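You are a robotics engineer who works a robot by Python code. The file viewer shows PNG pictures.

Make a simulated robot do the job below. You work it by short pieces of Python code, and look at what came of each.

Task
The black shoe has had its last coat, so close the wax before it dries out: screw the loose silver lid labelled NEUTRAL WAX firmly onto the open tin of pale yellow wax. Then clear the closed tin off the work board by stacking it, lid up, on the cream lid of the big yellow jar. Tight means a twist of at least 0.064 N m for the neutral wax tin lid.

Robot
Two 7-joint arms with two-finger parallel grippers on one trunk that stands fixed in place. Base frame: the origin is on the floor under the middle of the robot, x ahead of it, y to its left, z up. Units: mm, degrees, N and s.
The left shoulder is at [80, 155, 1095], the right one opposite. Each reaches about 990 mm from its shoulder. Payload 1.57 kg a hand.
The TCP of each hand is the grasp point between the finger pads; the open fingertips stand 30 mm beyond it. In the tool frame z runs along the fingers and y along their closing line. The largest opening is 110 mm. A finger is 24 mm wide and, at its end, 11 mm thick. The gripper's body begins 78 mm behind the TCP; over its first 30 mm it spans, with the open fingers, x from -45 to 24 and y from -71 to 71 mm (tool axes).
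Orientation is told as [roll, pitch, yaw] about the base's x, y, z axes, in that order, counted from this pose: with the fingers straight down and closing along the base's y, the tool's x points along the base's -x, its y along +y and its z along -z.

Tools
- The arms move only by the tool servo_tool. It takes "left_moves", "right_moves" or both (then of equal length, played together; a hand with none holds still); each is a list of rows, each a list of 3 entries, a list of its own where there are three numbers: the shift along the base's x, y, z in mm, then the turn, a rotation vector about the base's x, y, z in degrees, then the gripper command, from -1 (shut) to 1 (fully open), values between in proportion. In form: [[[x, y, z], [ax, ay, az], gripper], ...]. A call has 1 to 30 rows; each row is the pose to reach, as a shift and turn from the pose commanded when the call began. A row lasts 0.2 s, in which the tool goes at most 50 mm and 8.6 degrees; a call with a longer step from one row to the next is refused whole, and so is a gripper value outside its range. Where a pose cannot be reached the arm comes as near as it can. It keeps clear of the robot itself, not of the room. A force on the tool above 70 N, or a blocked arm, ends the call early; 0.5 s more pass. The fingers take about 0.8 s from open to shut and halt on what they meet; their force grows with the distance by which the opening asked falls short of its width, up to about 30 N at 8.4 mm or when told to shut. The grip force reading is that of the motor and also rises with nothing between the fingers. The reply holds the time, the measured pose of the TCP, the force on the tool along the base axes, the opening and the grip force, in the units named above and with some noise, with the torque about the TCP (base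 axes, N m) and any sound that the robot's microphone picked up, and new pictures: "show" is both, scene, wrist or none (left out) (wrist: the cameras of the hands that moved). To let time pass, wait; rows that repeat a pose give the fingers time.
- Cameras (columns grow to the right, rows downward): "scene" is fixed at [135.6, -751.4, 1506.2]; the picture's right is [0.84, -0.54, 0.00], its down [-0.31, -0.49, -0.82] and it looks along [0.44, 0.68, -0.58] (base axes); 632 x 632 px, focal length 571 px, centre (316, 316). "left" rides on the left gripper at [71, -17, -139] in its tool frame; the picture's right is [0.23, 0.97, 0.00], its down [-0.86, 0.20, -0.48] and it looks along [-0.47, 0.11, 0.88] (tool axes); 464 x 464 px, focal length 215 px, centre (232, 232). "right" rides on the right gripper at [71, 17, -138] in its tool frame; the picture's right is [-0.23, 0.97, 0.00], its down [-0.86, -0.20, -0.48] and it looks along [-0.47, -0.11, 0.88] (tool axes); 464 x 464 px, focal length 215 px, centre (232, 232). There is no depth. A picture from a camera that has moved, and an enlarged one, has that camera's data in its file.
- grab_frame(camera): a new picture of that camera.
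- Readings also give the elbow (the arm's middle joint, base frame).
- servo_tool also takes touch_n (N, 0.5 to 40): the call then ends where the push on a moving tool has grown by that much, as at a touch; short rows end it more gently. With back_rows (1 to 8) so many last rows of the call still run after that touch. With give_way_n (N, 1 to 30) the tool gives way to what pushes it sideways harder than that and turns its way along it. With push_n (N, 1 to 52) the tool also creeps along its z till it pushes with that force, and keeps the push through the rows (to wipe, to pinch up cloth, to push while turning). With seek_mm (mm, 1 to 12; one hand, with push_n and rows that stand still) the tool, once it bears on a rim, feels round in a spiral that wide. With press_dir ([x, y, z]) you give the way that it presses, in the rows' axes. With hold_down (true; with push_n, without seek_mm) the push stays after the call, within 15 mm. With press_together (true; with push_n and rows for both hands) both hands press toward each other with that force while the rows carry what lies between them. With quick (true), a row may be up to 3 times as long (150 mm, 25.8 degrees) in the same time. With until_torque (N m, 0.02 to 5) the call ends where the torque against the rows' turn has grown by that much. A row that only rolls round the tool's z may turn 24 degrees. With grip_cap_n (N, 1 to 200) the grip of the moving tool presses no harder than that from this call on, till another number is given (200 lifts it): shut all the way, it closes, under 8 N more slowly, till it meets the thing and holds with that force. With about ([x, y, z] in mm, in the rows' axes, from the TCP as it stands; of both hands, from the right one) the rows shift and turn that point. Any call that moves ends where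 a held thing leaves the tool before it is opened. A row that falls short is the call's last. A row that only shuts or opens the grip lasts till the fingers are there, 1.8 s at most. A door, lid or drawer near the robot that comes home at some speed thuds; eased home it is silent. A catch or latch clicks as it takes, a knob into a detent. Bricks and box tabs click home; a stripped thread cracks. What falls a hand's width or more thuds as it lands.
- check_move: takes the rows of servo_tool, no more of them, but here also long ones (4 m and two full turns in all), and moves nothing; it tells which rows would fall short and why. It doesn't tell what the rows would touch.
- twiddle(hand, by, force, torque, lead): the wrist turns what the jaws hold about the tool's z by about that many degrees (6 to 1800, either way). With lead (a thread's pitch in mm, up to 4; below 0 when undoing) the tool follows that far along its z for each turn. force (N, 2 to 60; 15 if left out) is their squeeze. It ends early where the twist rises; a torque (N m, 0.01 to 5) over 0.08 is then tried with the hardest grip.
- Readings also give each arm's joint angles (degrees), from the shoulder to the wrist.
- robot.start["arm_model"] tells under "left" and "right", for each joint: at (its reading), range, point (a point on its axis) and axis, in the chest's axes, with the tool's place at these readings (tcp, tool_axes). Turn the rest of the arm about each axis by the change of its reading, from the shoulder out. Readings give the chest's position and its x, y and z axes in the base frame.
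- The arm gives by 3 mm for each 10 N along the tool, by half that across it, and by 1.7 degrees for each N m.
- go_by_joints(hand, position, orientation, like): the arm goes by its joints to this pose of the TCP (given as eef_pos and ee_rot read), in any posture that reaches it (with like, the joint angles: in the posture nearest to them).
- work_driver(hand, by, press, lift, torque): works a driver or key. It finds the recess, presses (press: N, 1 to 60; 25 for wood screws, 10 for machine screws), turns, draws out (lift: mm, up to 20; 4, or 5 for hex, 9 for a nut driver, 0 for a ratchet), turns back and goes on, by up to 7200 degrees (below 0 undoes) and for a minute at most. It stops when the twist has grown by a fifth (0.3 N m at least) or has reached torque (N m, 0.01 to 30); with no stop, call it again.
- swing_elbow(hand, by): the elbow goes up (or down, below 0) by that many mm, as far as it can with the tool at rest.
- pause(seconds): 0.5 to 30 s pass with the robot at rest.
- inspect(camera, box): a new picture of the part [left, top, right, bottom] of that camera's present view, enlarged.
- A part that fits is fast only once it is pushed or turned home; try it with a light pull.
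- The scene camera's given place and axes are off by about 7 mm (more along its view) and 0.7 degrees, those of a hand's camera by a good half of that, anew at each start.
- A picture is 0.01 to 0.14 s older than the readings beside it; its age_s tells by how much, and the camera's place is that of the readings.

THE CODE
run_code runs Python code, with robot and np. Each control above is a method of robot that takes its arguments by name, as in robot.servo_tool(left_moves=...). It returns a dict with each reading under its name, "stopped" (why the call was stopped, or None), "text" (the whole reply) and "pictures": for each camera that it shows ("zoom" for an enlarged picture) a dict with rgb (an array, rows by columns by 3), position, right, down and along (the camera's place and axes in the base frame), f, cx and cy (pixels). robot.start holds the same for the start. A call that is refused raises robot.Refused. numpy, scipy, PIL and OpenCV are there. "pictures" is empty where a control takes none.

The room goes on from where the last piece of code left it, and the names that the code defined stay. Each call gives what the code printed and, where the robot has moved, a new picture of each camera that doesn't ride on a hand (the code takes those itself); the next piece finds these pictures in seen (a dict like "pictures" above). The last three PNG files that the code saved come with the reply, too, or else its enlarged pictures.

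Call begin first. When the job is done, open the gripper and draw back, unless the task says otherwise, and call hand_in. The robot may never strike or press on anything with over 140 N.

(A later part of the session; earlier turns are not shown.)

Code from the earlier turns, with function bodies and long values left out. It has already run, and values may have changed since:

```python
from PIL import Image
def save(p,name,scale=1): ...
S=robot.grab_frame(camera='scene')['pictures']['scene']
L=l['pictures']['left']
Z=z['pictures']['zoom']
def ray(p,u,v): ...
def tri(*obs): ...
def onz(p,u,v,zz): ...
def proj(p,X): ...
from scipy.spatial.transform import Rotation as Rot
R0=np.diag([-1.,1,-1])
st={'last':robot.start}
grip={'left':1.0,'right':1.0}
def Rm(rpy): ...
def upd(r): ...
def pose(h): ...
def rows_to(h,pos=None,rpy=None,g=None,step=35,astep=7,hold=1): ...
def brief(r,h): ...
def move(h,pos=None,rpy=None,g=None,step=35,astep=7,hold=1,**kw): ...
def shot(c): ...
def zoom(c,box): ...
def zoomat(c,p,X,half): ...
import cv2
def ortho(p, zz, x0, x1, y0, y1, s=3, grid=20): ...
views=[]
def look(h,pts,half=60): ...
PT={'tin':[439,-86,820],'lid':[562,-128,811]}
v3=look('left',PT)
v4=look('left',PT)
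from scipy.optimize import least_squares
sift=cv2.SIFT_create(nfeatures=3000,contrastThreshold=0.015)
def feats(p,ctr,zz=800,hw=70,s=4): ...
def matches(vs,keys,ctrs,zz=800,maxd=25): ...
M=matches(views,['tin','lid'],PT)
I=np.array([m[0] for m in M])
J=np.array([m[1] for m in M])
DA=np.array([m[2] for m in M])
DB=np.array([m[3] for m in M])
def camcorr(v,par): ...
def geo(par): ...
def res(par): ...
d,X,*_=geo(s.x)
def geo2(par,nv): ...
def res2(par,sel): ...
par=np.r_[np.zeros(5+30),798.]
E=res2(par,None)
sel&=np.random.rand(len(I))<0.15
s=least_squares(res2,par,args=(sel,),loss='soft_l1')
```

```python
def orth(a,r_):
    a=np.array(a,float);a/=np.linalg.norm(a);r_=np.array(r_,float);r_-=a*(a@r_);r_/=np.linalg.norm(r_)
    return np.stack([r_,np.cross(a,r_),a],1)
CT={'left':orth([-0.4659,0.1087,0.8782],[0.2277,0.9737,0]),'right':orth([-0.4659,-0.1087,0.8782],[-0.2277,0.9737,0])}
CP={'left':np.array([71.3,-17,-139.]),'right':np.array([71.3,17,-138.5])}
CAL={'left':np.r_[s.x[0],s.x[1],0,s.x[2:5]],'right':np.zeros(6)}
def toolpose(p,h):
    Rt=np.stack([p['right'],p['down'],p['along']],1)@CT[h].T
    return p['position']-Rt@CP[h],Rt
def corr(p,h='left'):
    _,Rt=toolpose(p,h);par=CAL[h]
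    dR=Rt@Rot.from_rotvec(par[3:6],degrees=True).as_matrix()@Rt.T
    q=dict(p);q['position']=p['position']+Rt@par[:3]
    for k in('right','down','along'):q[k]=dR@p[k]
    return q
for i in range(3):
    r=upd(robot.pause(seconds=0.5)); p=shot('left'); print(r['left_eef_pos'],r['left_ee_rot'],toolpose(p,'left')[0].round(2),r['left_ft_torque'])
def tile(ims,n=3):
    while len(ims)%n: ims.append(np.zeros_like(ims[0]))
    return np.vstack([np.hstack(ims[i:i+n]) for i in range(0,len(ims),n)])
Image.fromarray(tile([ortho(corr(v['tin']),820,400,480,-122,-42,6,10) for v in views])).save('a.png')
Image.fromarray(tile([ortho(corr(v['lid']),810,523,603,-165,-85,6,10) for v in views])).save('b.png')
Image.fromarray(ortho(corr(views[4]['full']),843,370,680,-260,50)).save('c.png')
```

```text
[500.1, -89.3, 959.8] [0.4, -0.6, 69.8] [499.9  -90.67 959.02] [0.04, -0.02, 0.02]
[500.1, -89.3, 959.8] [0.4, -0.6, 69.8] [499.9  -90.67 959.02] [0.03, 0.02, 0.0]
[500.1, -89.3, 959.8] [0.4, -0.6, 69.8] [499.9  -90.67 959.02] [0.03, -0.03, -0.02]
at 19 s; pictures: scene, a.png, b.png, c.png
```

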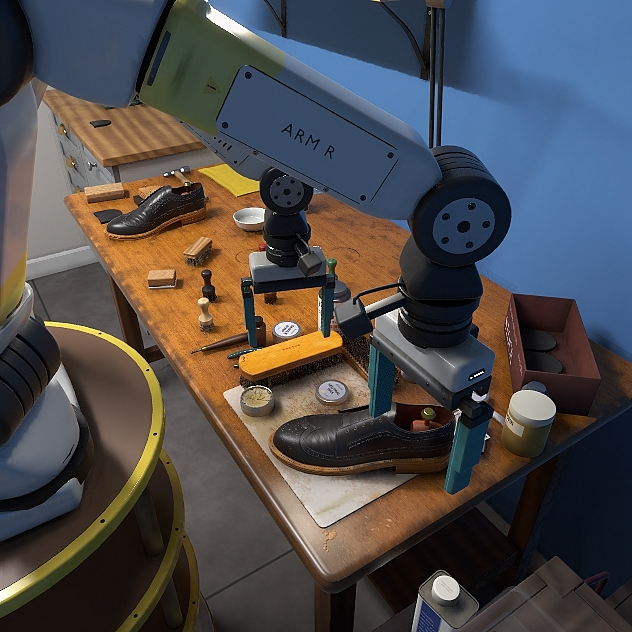

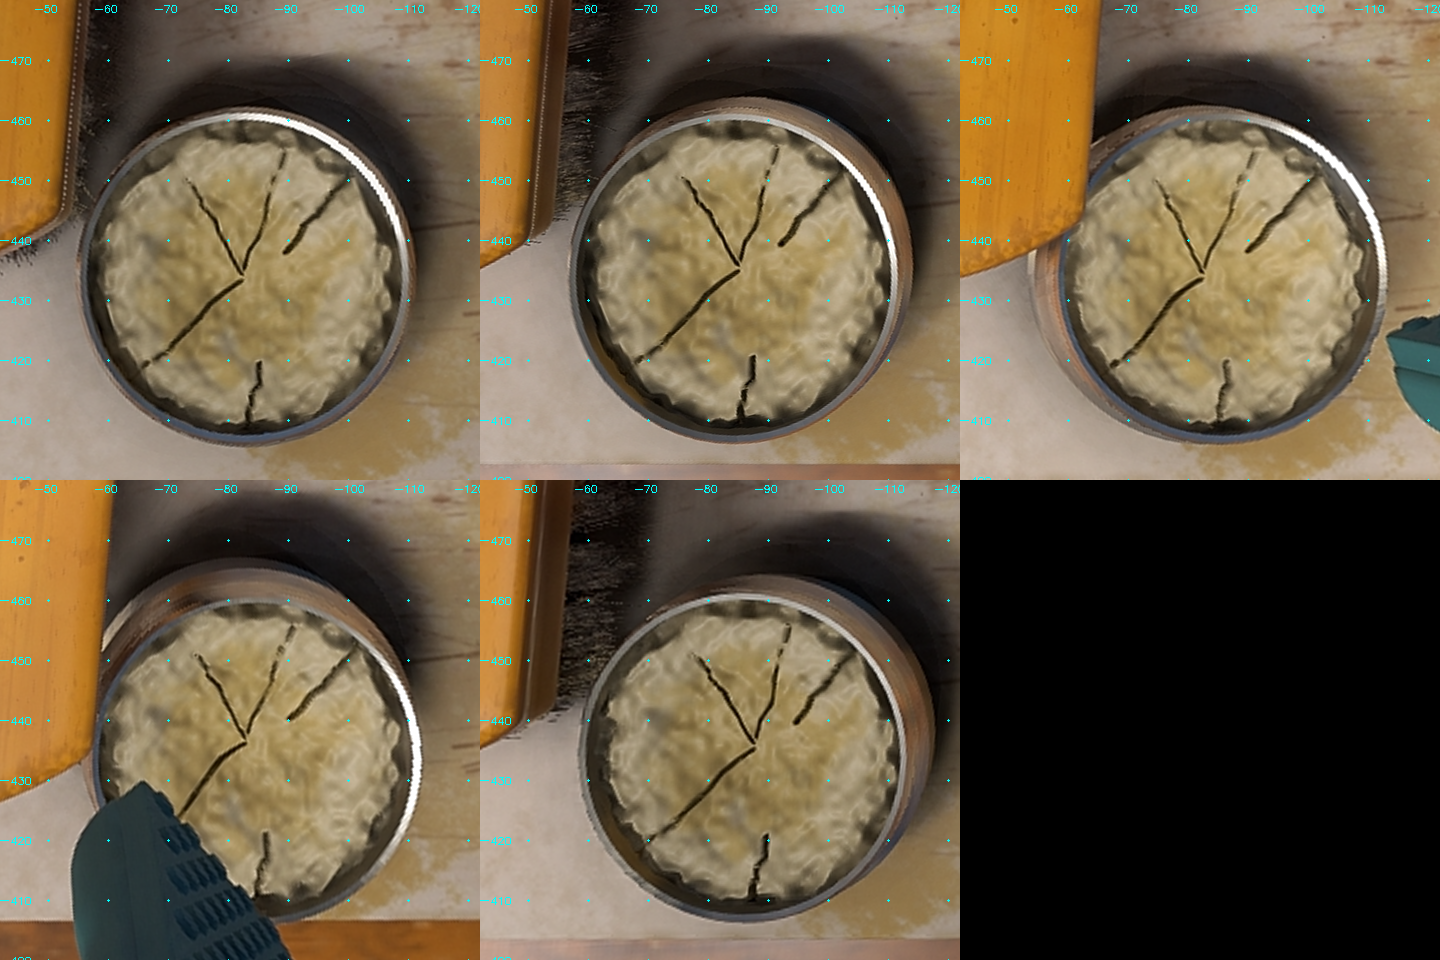

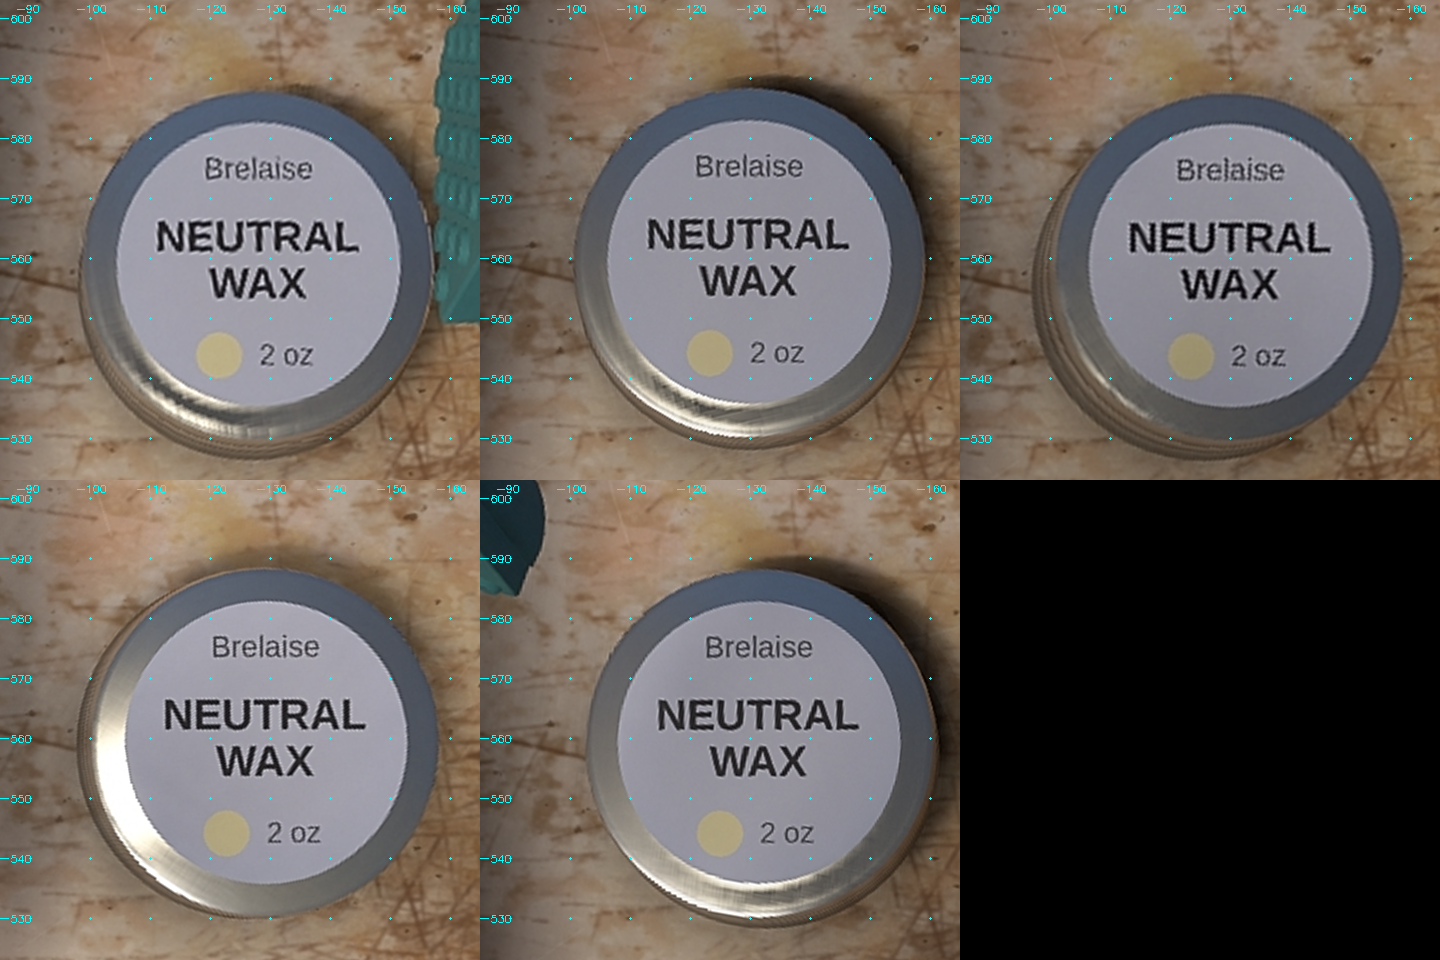

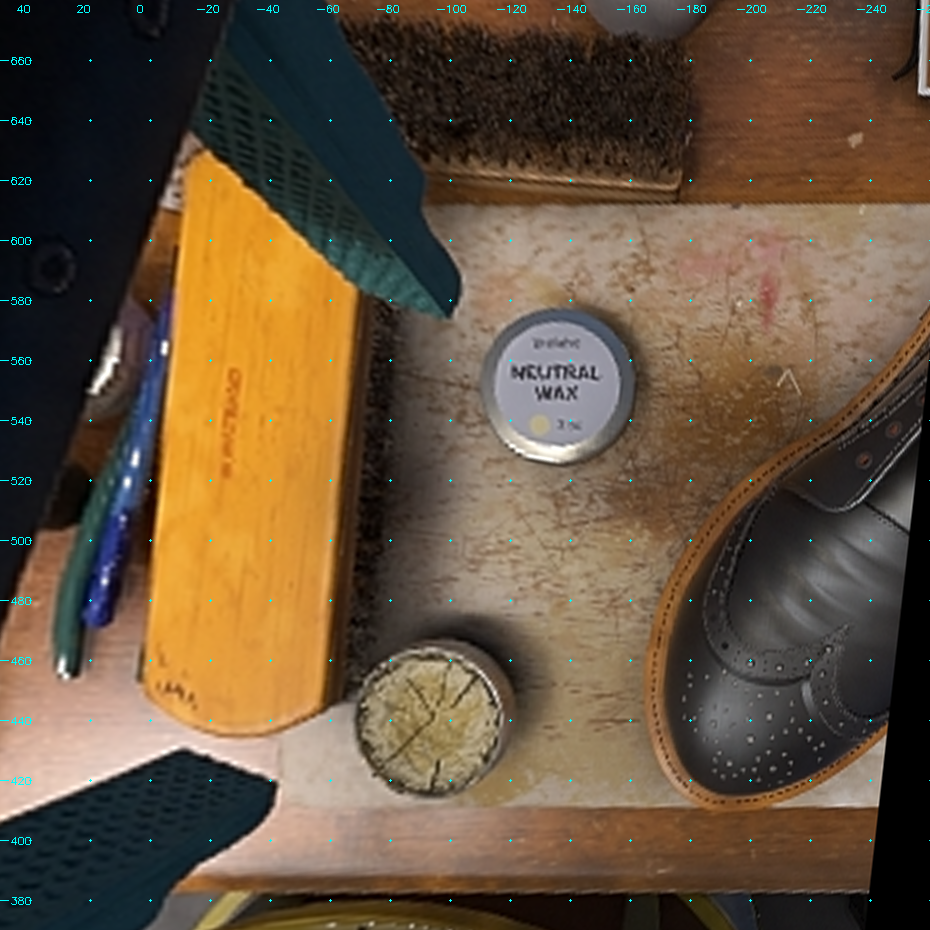

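```python
def fitBA(mode):
    base=[]
    for v in views:
        pp,Rp=toolpose(v['full'],'left'); pr,Rr=v['pose']
        base.append((pp,Rp,np.eye(3)) if mode=='pic' else (pr,Rr,Rr@Rp.T))
    def f(par):
        O=[];RR=[]
        for p,Rt,D in base:
            O.append(p+Rt@(CP['left']+np.r_[par[0],par[1],0]));RR.append(Rt@Rot.from_rotvec(par[2:5],degrees=True).as_matrix()@Rt.T@D)
        O=np.array(O);RR=np.array(RR);zz=par[5]
        a=np.einsum('nij,nj->ni',RR[I[sel]],DA[sel]);b=np.einsum('nij,nj->ni',RR[J[sel]],DB[sel])
        A=O[I[sel]]+a*((zz-O[I[sel]][:,2])/a[:,2])[:,None];B=O[J[sel]]+b*((zz-O[J[sel]][:,2])/b[:,2])[:,None]
        return np.r_[(A-B)[:,:2].ravel()*0.1,par[:2]/4,par[2:5]/0.4]
    s_=least_squares(f,np.r_[np.zeros(5),798],loss='soft_l1')
    print(mode,s_.x.round(2),np.sqrt(np.mean(s_.fun[:-5]**2))*10)
    return s_.x
fitBA('pic');fitBA('read')
for v in views:
    pp,Rp=toolpose(v['full'],'left'); pr,Rr=v['pose']
    print((pp-pr).round(2),Rot.from_matrix(Rp@Rr.T).as_rotvec(degrees=True).round(2))
print(r['text'])
```

```text
pic [-1.8700e+00  2.3200e+00  8.7000e-01  9.4000e-01 -7.2000e-01  7.9517e+02] 0.8680007379833615
read [ 3.8000e-01 -4.2700e+00 -4.5000e-01  3.0000e-01 -3.3000e-01  8.0226e+02] 0.6797495060986511
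[-1.23  1.78  0.07] [0.08 0.04 0.06]
[ 0.39 -0.17  0.96] [-0.04 -0.05 -0.02]
[-0.28 -0.07 -0.24] [-0.14  0.01 -0.17]
[-1.66  0.2   0.42] [0.1  0.04 0.17]
[-0.24 -1.36 -0.78] [-0.06  0.12  0.01]
t: 19.2
left_eef_pos: [500.1, -89.3, 959.8]
left_ee_rot: [0.4, -0.6, 69.8]
left_force: [-0.8, 0.5, -0.7]
left_mean force: [0.14, -0.2, -0.29]
left_ft_torque: [0.03, -0.03, -0.02]
left_gripper_width: 110.1
left_grip_force: 0.0
left_joint angles: [-47.0, 33.5, -19.6, 108.3, 3.3, 44.7, 97.3]
left_elbow: [256.7, 35.7, 1428.7]
right_eef_pos: [442.5, -455.4, 1074.3]
right_ee_rot: [0.1, 0.1, -0.1]
right_force: [0.4, 0.3, 0.2]
right_mean force: [0.13, 0.13, 0.21]
right_ft_torque: [-0.03, 0.01, -0.01]
right_gripper_width: 110.2
right_grip_force: 0.2
right_joint angles: [42.6, 10.7, 7.9, 103.7, -10.2, 60.8, -30.3]
right_elbow: [165.6, -283.5, 1457.4]
chest position: [83.7, -1.3, 1095.2]
chest axes: [[1.0, 0.0, -0.0028], [0.0, 1.0, 0.0013], [0.0028, -0.0013, 1.0]]
at 19 s; pictures: none, as the robot has not moved
```

```python
move('left',[470,170,1060],[0,0,0],astep=8)
p,_=pose('right')
for tgt in ([766,-390,915],[766,-390,960],[775,-395,905]):
    for yaw in (0,-60):
        c=robot.check_move(right_moves=[[(np.array(tgt)-p).tolist(),[0,0,yaw],1]])
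        print(tgt,yaw,c['text'])
move('right',[690,-370,1030],[0,0,0])
vj=look('right',{'jar':[766,-390,871]},half=50)
save(vj['full'],'a.png',2);save(vj['jar'],'b.png',2)
```

```text
t 22.4 stop None | left [469.9, 169.3, 1059.0] [-0.3, 0.5, 0.1] F [-1.5, 0.7, -0.9] T [0.02, -0.01, 0.01] w 110.1 gf 0.0
[766, -390, 915] 0 every row is in reach
[766, -390, 915] -60 every row is in reach
[766, -390, 960] 0 every row is in reach
[766, -390, 960] -60 every row is in reach
[775, -395, 905] 0 every row is in reach
[775, -395, 905] -60 every row is in reach
t 25.2 stop None | right [687.7, -368.4, 1032.5] [0.1, 0.1, -0.1] F [-0.8, 0.0, -0.6] T [-0.01, 0.02, 0.01] w 110.2 gf 0.0
at 26 s; pictures: scene, a.png, b.png
```

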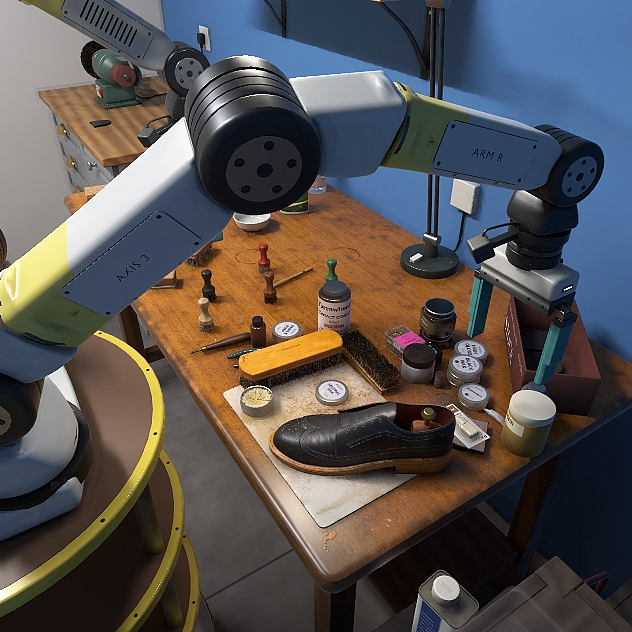

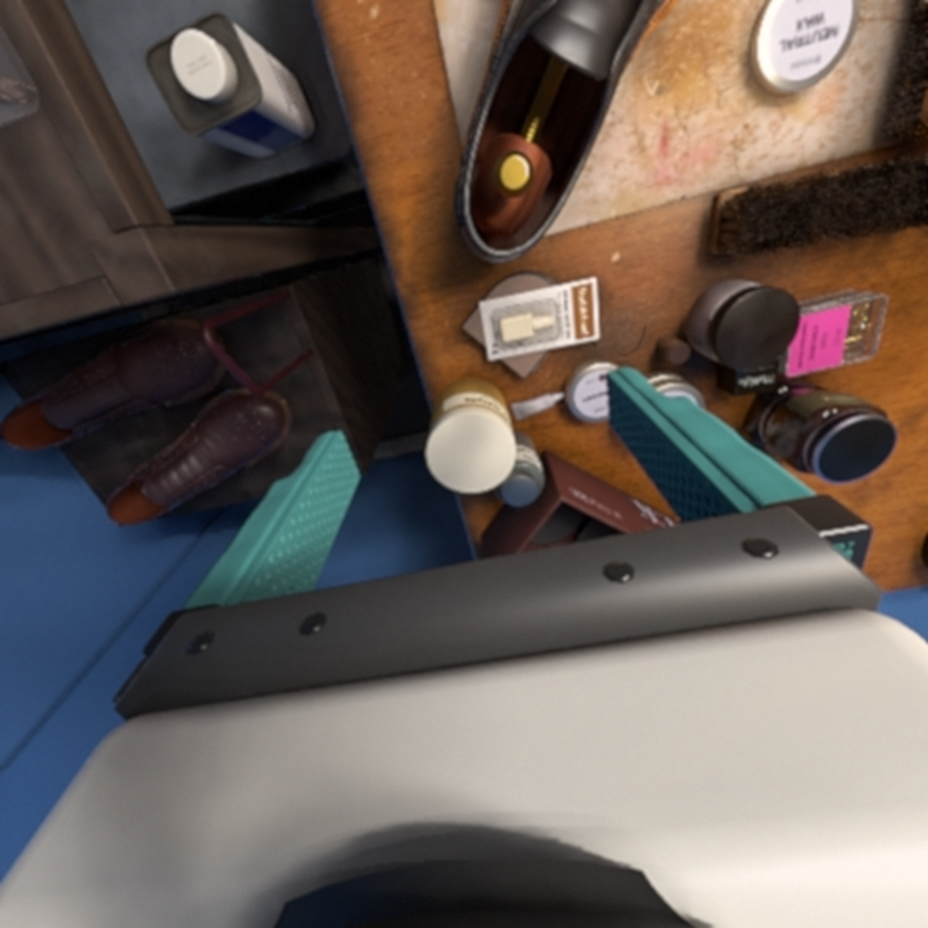

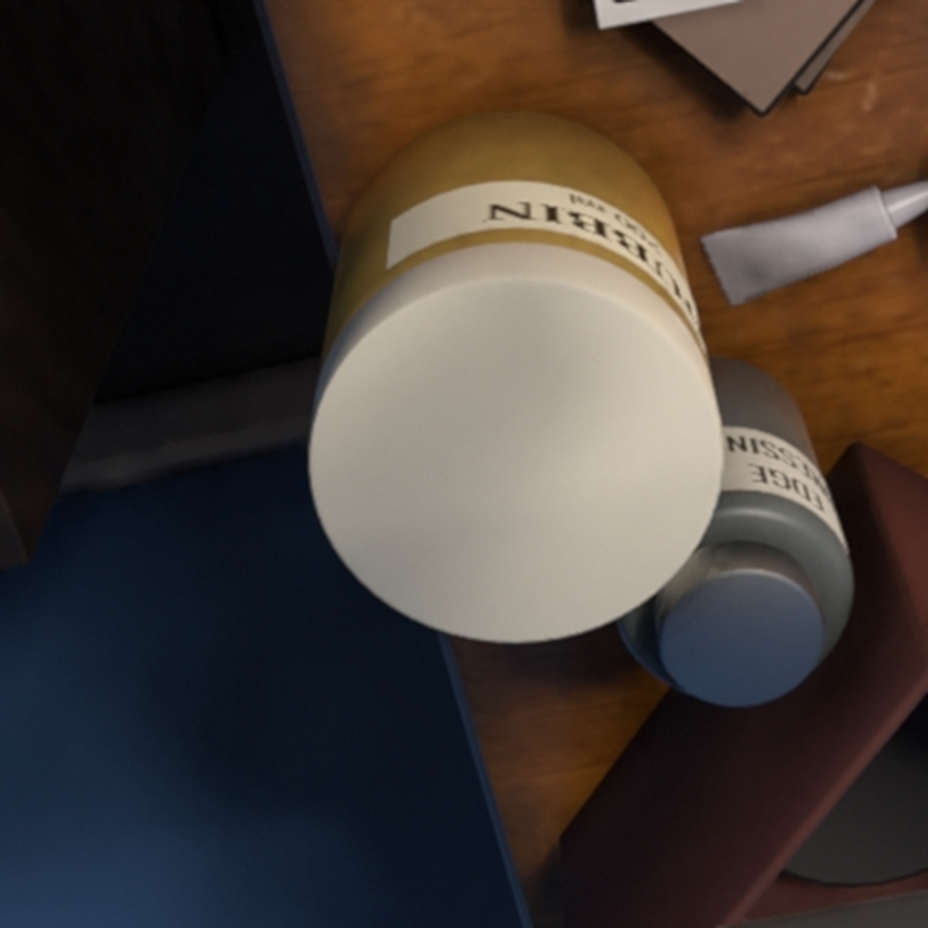

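```python
move('right',[765,-385,990],[0,0,0]); vj2=look('right',{'jar':[766,-385,871]},half=60)
move('right',[765,-385,990],[0,0,90],astep=8); vj3=look('right',{'jar':[766,-385,871]},half=60)
print(st['last']['right_joint angles'])
Image.fromarray(tile([ortho(v['jar'],873,715,815,-435,-335,5,10) for v in (vj,vj2,vj3)])).save('a.png')
save(zoom('scene',[380,280,580,480]),'b.png')
move('right',[600,-250,1020],[0,0,90])
move('right',[470,-100,960],[0,0,90]); vr1=look('right',PT)
print(st['last']['right_joint angles'])
save(vr1['full'],'c.png',2)
```

```text
t 26.9 stop None | right [765.6, -386.8, 989.4] [0.0, -0.1, 0.0] F [-0.1, -0.2, 0.0] T [-0.02, 0.01, 0.0] w 110.2 gf 0.1
t 31.0 stop None | right [763.9, -384.7, 989.0] [0.1, -0.1, 90.2] F [0.5, 0.4, -0.1] T [0.04, 0.01, 0.0] w 110.2 gf 0.1
[21.9, 61.1, 18.7, 33.6, -25.2, 84.7, -101.3]
t 33.9 stop None | right [600.0, -251.2, 1018.6] [0.1, -0.1, 90.2] F [0.4, 0.6, -0.6] T [0.01, 0.0, 0.0] w 110.2 gf 0.0
t 35.7 stop None | right [470.5, -99.0, 961.7] [-0.3, 0.1, 89.8] F [-0.5, -0.2, 0.4] T [-0.01, -0.02, 0.02] w 110.2 gf 0.0
[11.0, 19.8, 25.0, 126.1, -27.0, 40.9, -55.6]
at 36 s; pictures: scene, a.png, b.png, c.png
```

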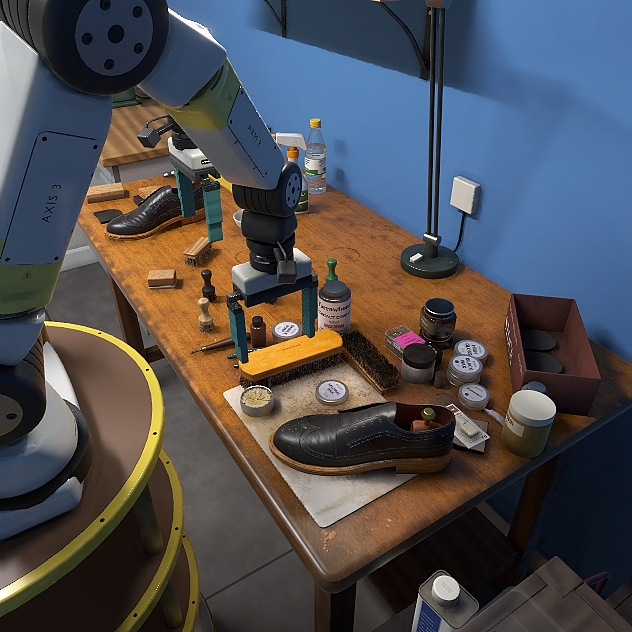

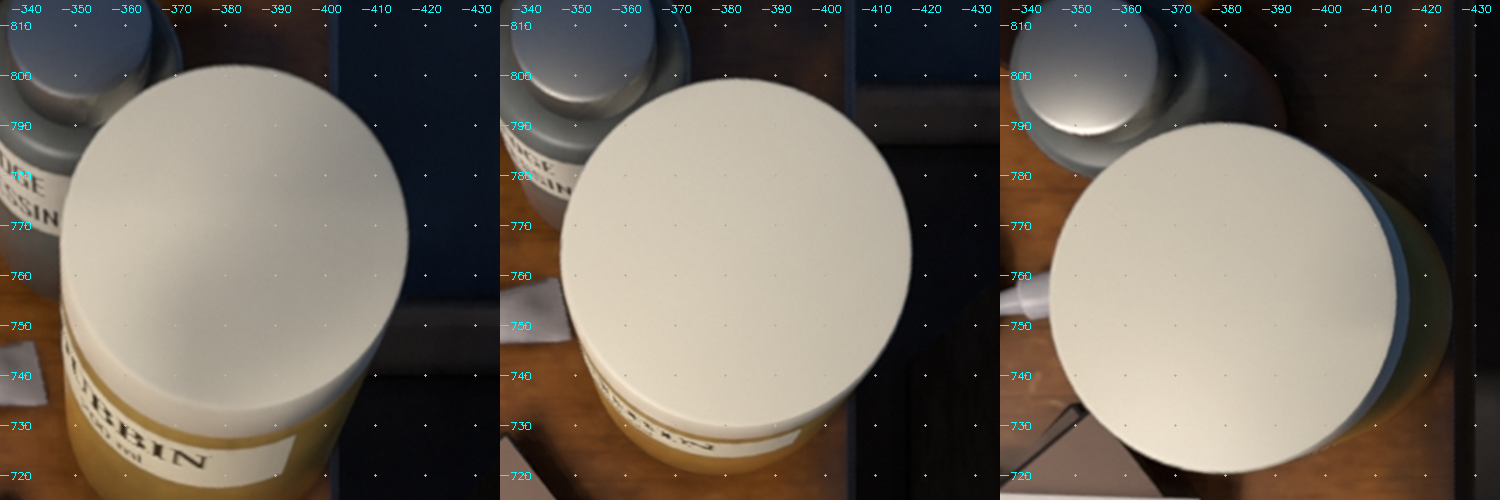

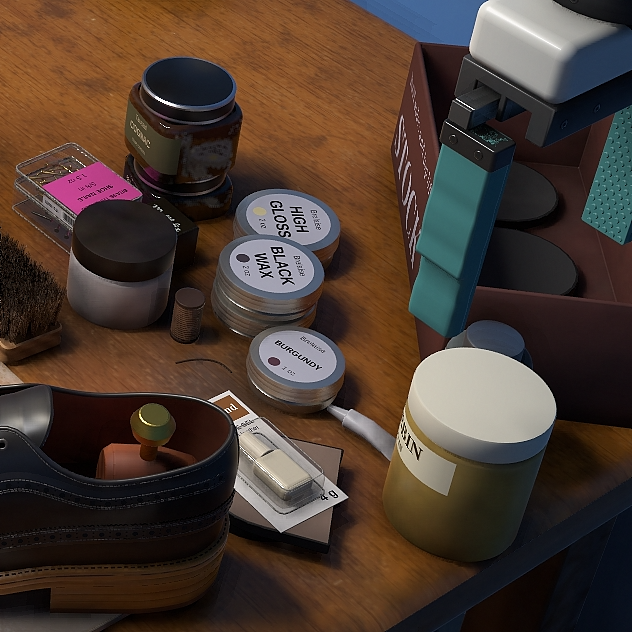

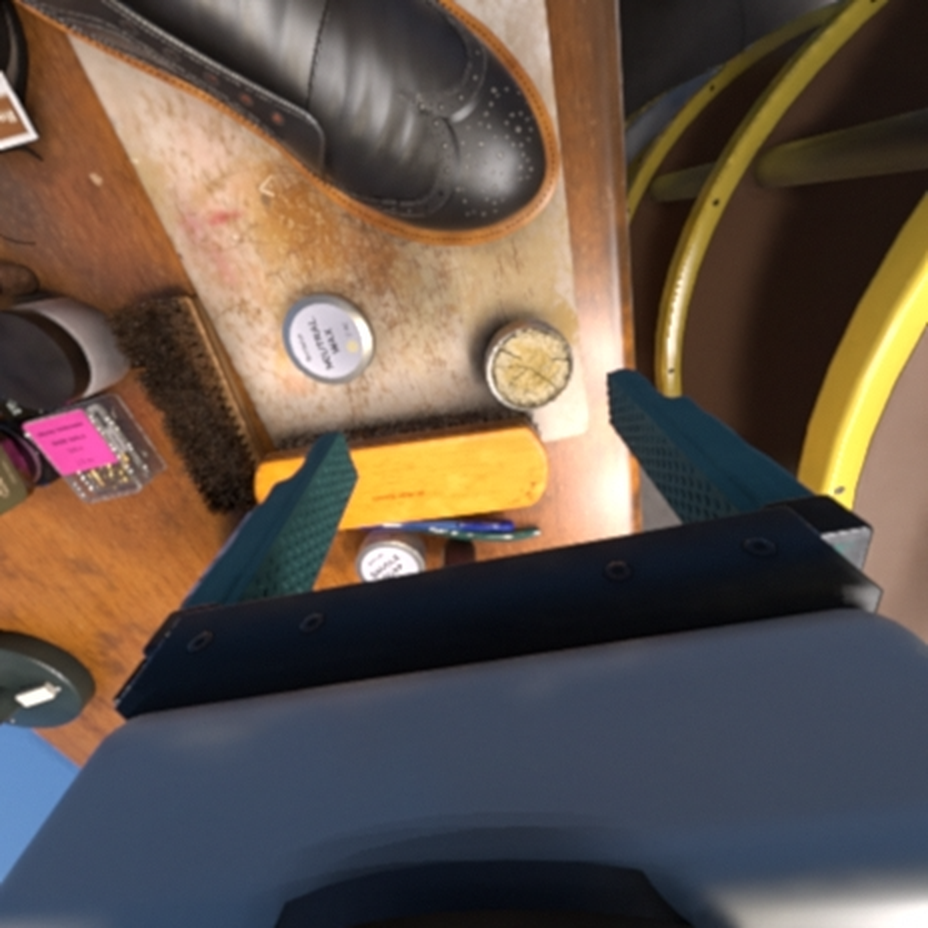

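```python
def W2g(w): return w/110*2-1
move('right',[495,-118,900],[0,0,90],g=W2g(10))
vr2=look('right',PT)
move('right',[495,-118,842],[0,0,90],step=20)
def down(h,dz,touch=2,step=1.5,**kw):
    n=int(np.ceil(dz/step)); rows=[[[0,0,-dz*(i+1)/n],[0,0,0],grip[h]] for i in range(n)]
    r=upd(robot.servo_tool(**{h+'_moves':rows},touch_n=touch,**kw)); brief(r,h); return r
r=down('right',22,touch=2.5,step=1)
r=upd(robot.pause(seconds=1)); print(r['right_eef_pos'],r['right_mean force'], toolpose(shot('right'),'right')[0])
move('right',[495,-118,870]); move('right',[559.5,-129.5,870]); move('right',[559.5,-129.5,853],step=10)
r=down('right',20,touch=2.5,step=1)
r=upd(robot.pause(seconds=1)); print(r['right_eef_pos'],r['right_mean force'], toolpose(shot('right'),'right')[0])
p=shot('right'); save(zoomat('right',p,[559.5,-129.5,811],60),'a.png',2)
move('right',[559.5,-129.5,900])
```

```text
t 37.3 stop None | right [495.3, -118.6, 899.1] [-0.2, 0.0, 89.9] F [-0.7, -0.2, 0.0] T [0.02, 0.01, -0.03] w 10.3 gf 0.0
t 38.8 stop None | right [493.9, -116.9, 842.9] [0.1, -0.1, 90.3] F [0.9, -0.4, 0.3] T [0.02, -0.01, -0.06] w 10.1 gf 0.0
t 40.5 stop stopped in row 6 (right hand): the force on the tool changed by as much as was asked; the commanded pose now lies on the row's line, as far along as the tool got | right [494.6, -116.8, 839.0] [0.2, 0.0, 90.3] F [-0.7, 0.4, 1.8] T [0.02, 0.06, 0.0] w 10.2 gf 0.5
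[494.6, -116.7, 839.0] [-0.17, -0.91, 2.48] [ 494.40123544 -116.50138111  839.62335805]
t 42.4 stop None | right [494.3, -117.5, 869.5] [0.1, 0.0, 90.2] F [-1.0, 0.9, 0.2] T [0.0, 0.0, 0.0] w 10.1 gf 0.0
t 43.3 stop None | right [559.1, -130.3, 869.4] [0.1, 0.0, 90.2] F [0.2, 0.0, 0.0] T [-0.07, 0.02, -0.01] w 10.1 gf 0.0
t 44.1 stop None | right [560.7, -130.2, 853.1] [0.1, 0.0, 90.3] F [0.4, 0.0, 0.8] T [0.01, 0.02, 0.0] w 10.1 gf 0.0
t 46.6 stop stopped in row 10 (right hand): the force on the tool changed by as much as was asked; the commanded pose now lies on the row's line, as far along as the tool got | right [560.2, -130.3, 845.9] [0.1, 0.0, 90.2] F [0.1, -0.2, 0.1] T [-0.04, 0.01, 0.02] w 10.1 gf 0.0
[560.2, -130.3, 845.9] [-0.08, -0.06, 0.12] [ 560.02214656 -129.49655239  846.24614815]
t 48.6 stop None | right [559.5, -129.0, 898.8] [0.0, 0.0, 90.2] F [0.5, -0.5, -0.8] T [-0.01, 0.01, -0.01] w 10.1 gf 0.2
at 49 s; pictures: scene, a.png
```

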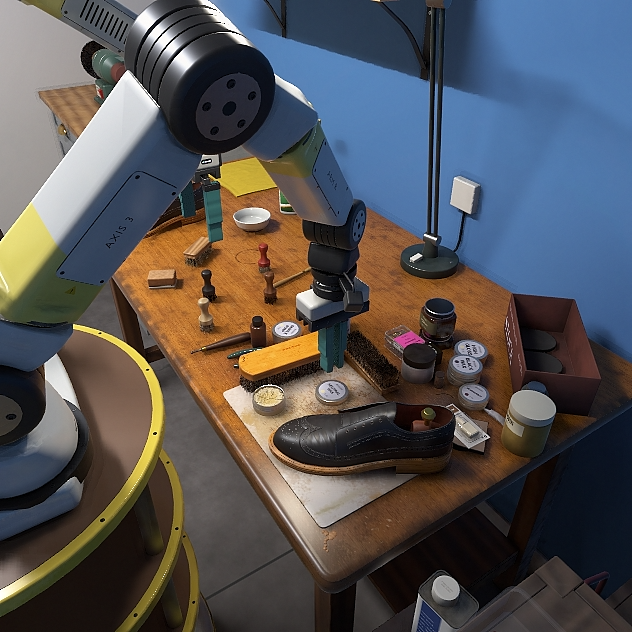

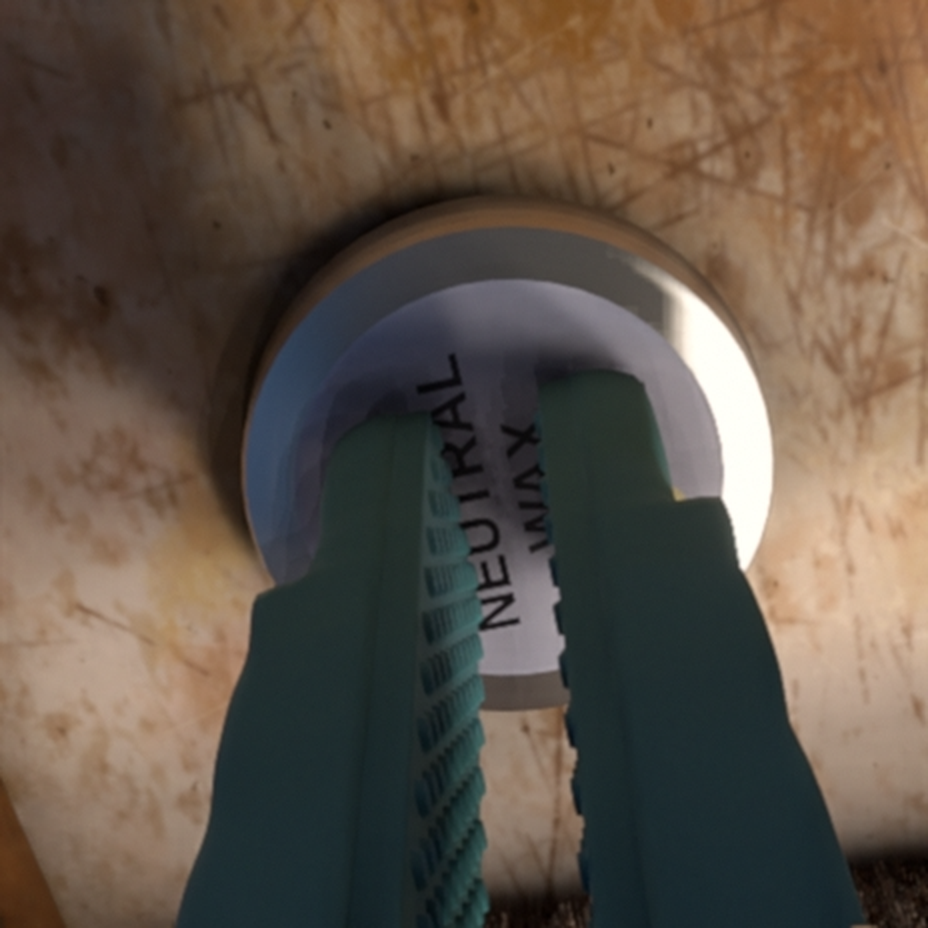

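```python
Z2=zoom('scene',[210,290,410,490])
Image.fromarray(np.hstack([Z['rgb'],Z2['rgb']])).save('a.png')
save(vr2['full'],'b.png',2)
p=shot('right'); save(p,'c.png',2)
print(r['text'])
```

```text
t: 47.6
left_eef_pos: [469.9, 169.7, 1059.6]
left_ee_rot: [-0.3, 0.5, 0.1]
left_force: [-0.3, -0.5, -0.8]
left_mean force: [0.17, 0.2, 0.04]
left_ft_torque: [0.02, 0.02, 0.04]
left_gripper_width: 110.1
left_grip_force: 0.0
left_joint angles: [-16.6, 7.1, -15.2, 119.4, -8.5, 54.5, 6.7]
left_elbow: [164.4, 201.1, 1477.2]
right_eef_pos: [560.2, -130.3, 845.9]
right_ee_rot: [0.1, 0.0, 90.2]
right_force: [-0.4, 0.1, 0.2]
right_mean force: [-0.08, -0.06, 0.12]
right_ft_torque: [-0.02, -0.02, 0.05]
right_gripper_width: 10.1
right_grip_force: 0.0
right_joint angles: [10.1, 40.6, 16.7, 112.2, -37.1, 34.6, -55.5]
right_elbow: [360.0, -237.4, 1360.7]
chest position: [82.8, 0.1, 1095.0]
chest axes: [[1.0, 0.0, -0.0031], [0.0, 1.0, 0.0], [0.0031, 0.0, 1.0]]
at 49 s; pictures: a.png, b.png, c.png
```

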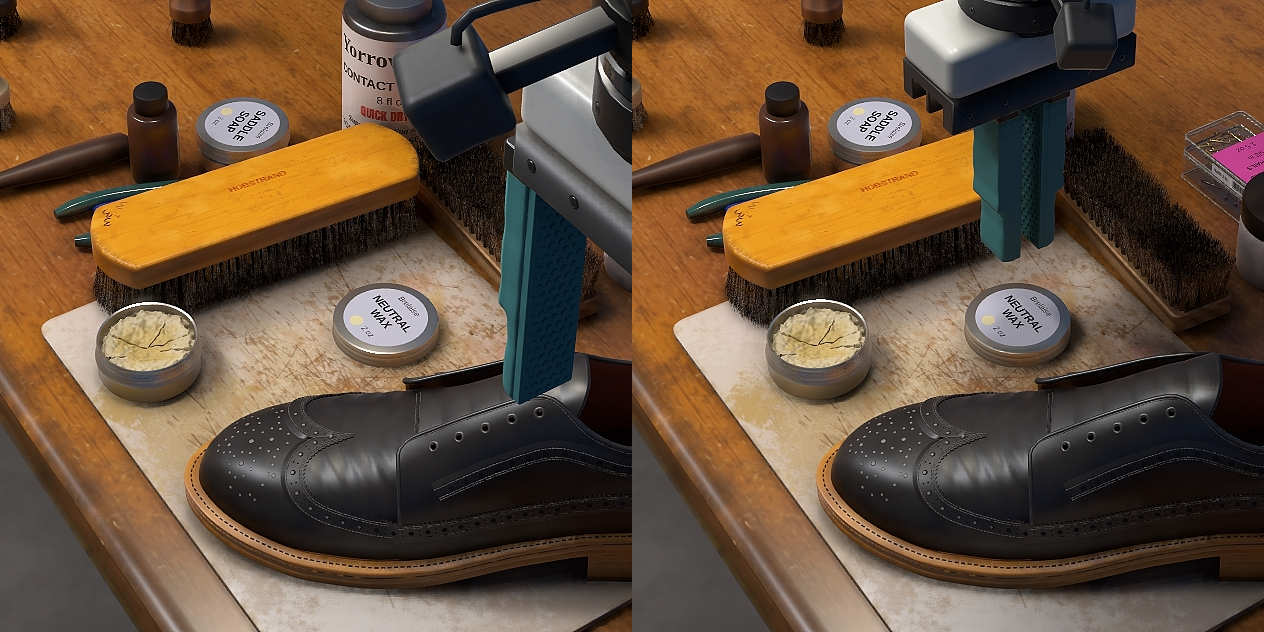

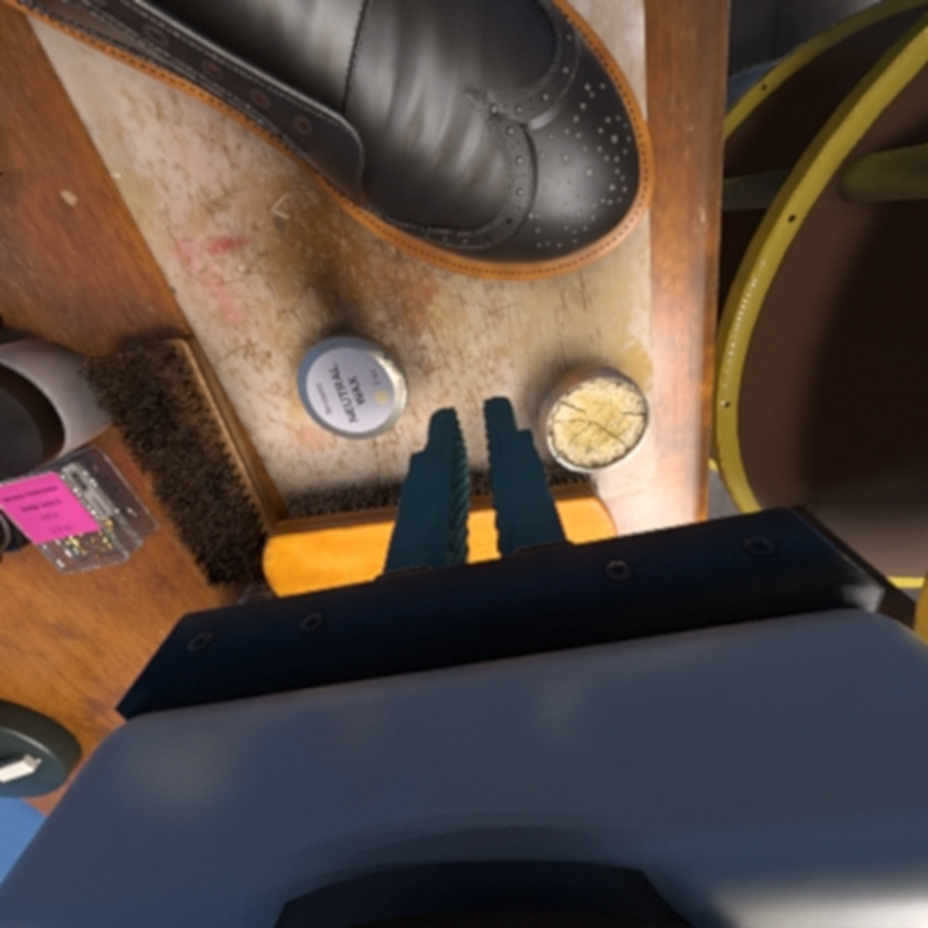

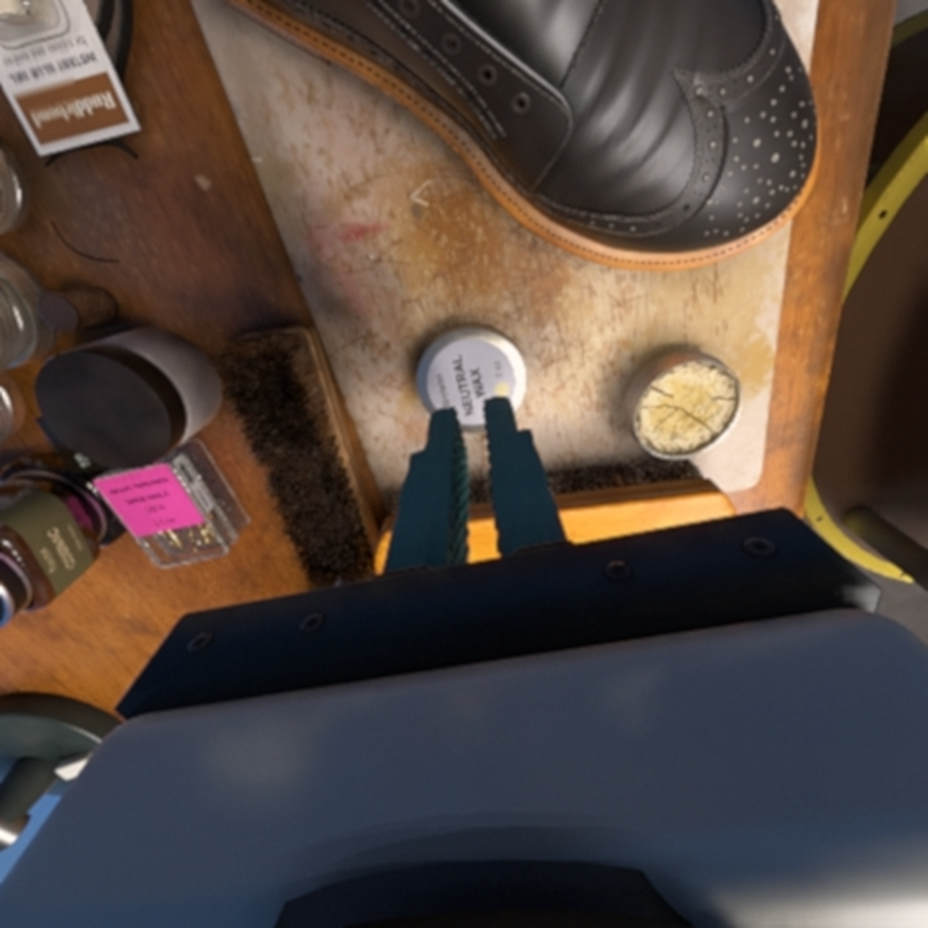

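```python
def rpy_from(zv,xv):
    zv=np.array(zv,float);zv/=np.linalg.norm(zv);xv=np.array(xv,float);xv-=zv*(zv@xv);xv/=np.linalg.norm(xv)
    Rt=np.stack([xv,np.cross(zv,xv),zv],1)
    return Rot.from_matrix(Rt@R0.T).as_euler('xyz',degrees=True)
obs_rpy=rpy_from([0.35,-0.9,-0.2],[0,0,1]); print(obs_rpy)
def chk(h,pos,rpy):
    rows=rows_to(h,pos,rpy,hold=0,step=60,astep=12)
    return robot.check_move(**{h+'_moves':rows})['text']
print(chk('left',[360,40,1000],obs_rpy))
print(chk('left',[365,30,890],obs_rpy))
# ring of the robot's base
for zz in (650,700,750,800,850):
    print(zz,[np.hypot(*onz(S,u,v,zz)[:2]).round() for u,v in((60,323),(140,360),(164,420),(120,520),(10,605))])
```

```text
[6.36110936e-15 7.82987856e+01 1.11250506e+02]
left hand would fall short: row 10, 11 (row 10: joint 4 at its end (1 is at the shoulder); short by 13.0 mm and 9.0 degrees; no clear posture reaches the last pose from here; it does with the tool turned by [-21.0, -4.0, -21.0] degrees about the base axes)
left hand would fall short: row 11 (row 11: joint 4 at its end (1 is at the shoulder); short by 23.0 mm and 12.0 degrees; no clear posture reaches the last pose from here)
650 [np.float64(633.0), np.float64(485.0), np.float64(349.0), np.float64(189.0), np.float64(121.0)]
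700 [np.float64(558.0), np.float64(434.0), np.float64(324.0), np.float64(204.0), np.float64(158.0)]
750 [np.float64(485.0), np.float64(386.0), np.float64(305.0), np.float64(226.0), np.float64(195.0)]
800 [np.float64(413.0), np.float64(345.0), np.float64(295.0), np.float64(251.0), np.float64(232.0)]
850 [np.float64(345.0), np.float64(311.0), np.float64(294.0), np.float64(281.0), np.float64(269.0)]
at 49 s; pictures: scene
```

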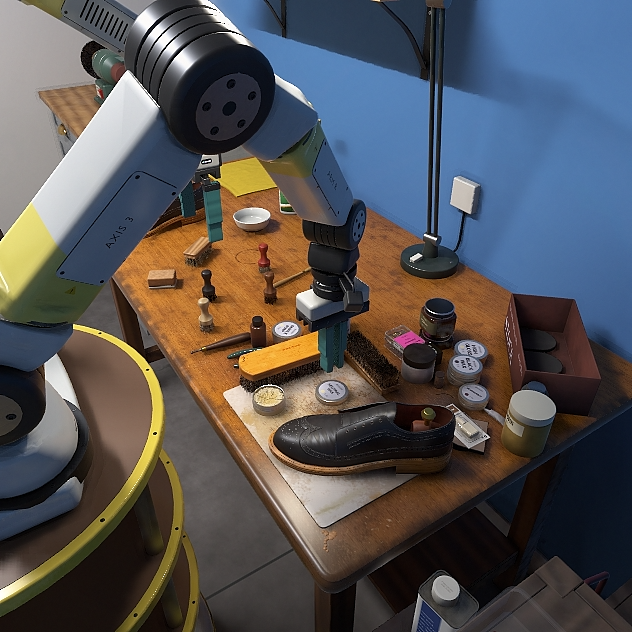

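```python
obs_rpy=rpy_from([0.22,-0.72,-0.66],[-0.2,0.65,-0.75]); print(obs_rpy)
Rt=Rm(obs_rpy); P=np.array([400,60,925.])
print('cam',P+Rt@CP['left'],'look',Rt@CT['left'][:,2],'tips',P+Rt@[12,66,30],P+Rt@[12,-66,30],'wrist',P-Rt[:,2]*243)
print(chk('left',[400,90,1020],obs_rpy))
print(chk('left',P,obs_rpy))
print('daubers',tri((S,203,301),(L,720/2,212/2)),tri((S,206,274),(L,798/2,312/2)))
```

```text
[ -0.08575857 -48.76033702 -72.89512987]
cam [339.37875529 199.90105286 963.03222446] look [ 0.38721079 -0.89318298 -0.22867438] tips [467.36790605  65.3275011  896.13509108] [341.1629722   26.64549351 896.26533353] wrist [ 346.60403676  234.75042516 1085.18788973]
every row is in reach
left hand would fall short: row 6, 7, 8 (row 6: joint 4 at its end (1 is at the shoulder); short by 7.0 mm and 3.0 degrees; no clear posture reaches the last pose from here; it does with the tool turned by [-3.0, 9.0, -11.0] degrees about the base axes)
daubers (array([460.4, 171. , 869.6]), [2.4, 2.4]) (array([510.2, 270.6, 866.1]), [3.0, 3.0])
at 49 s; pictures: scene
```

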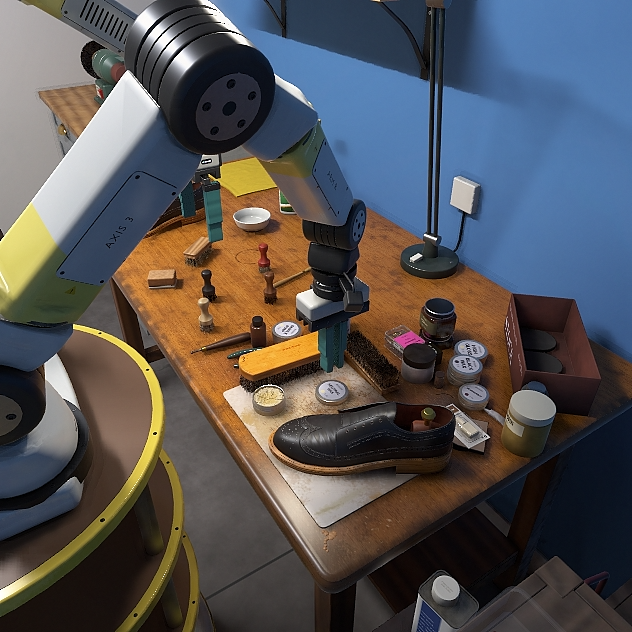

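```python
obs_rpy=rpy_from([0.0,-0.74,-0.67],[0,0.67,-0.74]); print(obs_rpy)
Rt=Rm(obs_rpy); P=np.array([385,70,935.])
print('cam',P+Rt@CP['left'],'look',Rt@CT['left'][:,2],'tips',P+Rt@[12,66,30],P+Rt@[12,-66,30],'wrist',P-Rt[:,2]*243)
t1=chk('left',[400,90,1020],obs_rpy);t2=chk('left',P,obs_rpy);print(t1,t2)
if 'short' not in t1+t2:
    move('left',[400,90,1020],obs_rpy); move('left',P,obs_rpy,step=20)
    robot.pause(seconds=0.5)
    pl=shot('left'); save(pl,'a.png',2); save(zoomat('left',pl,[470,-105,820],45),'b.png',2)
```

```text
[  0.         -47.84213788 -90.        ]
cam [368.         220.89529824 975.43882998] look [ 0.10869382 -0.96365417 -0.24404159] tips [451.          55.81515476 905.96915148] [319.          55.81515476 905.96915148] wrist [ 385.          250.13551346 1098.0956676 ]
every row is in reach every row is in reach
t 52.0 stop None | left [400.0, 89.0, 1020.1] [-0.2, -48.3, -89.9] F [-1.4, 0.3, 0.8] T [0.05, 0.0, 0.0] w 110.1 gf 0.0
t 53.7 stop None | left [384.4, 71.2, 935.4] [-0.2, -47.9, -89.8] F [0.0, 0.5, 0.2] T [0.0, 0.03, -0.03] w 110.1 gf 0.0
at 54 s; pictures: scene, a.png, b.png
```

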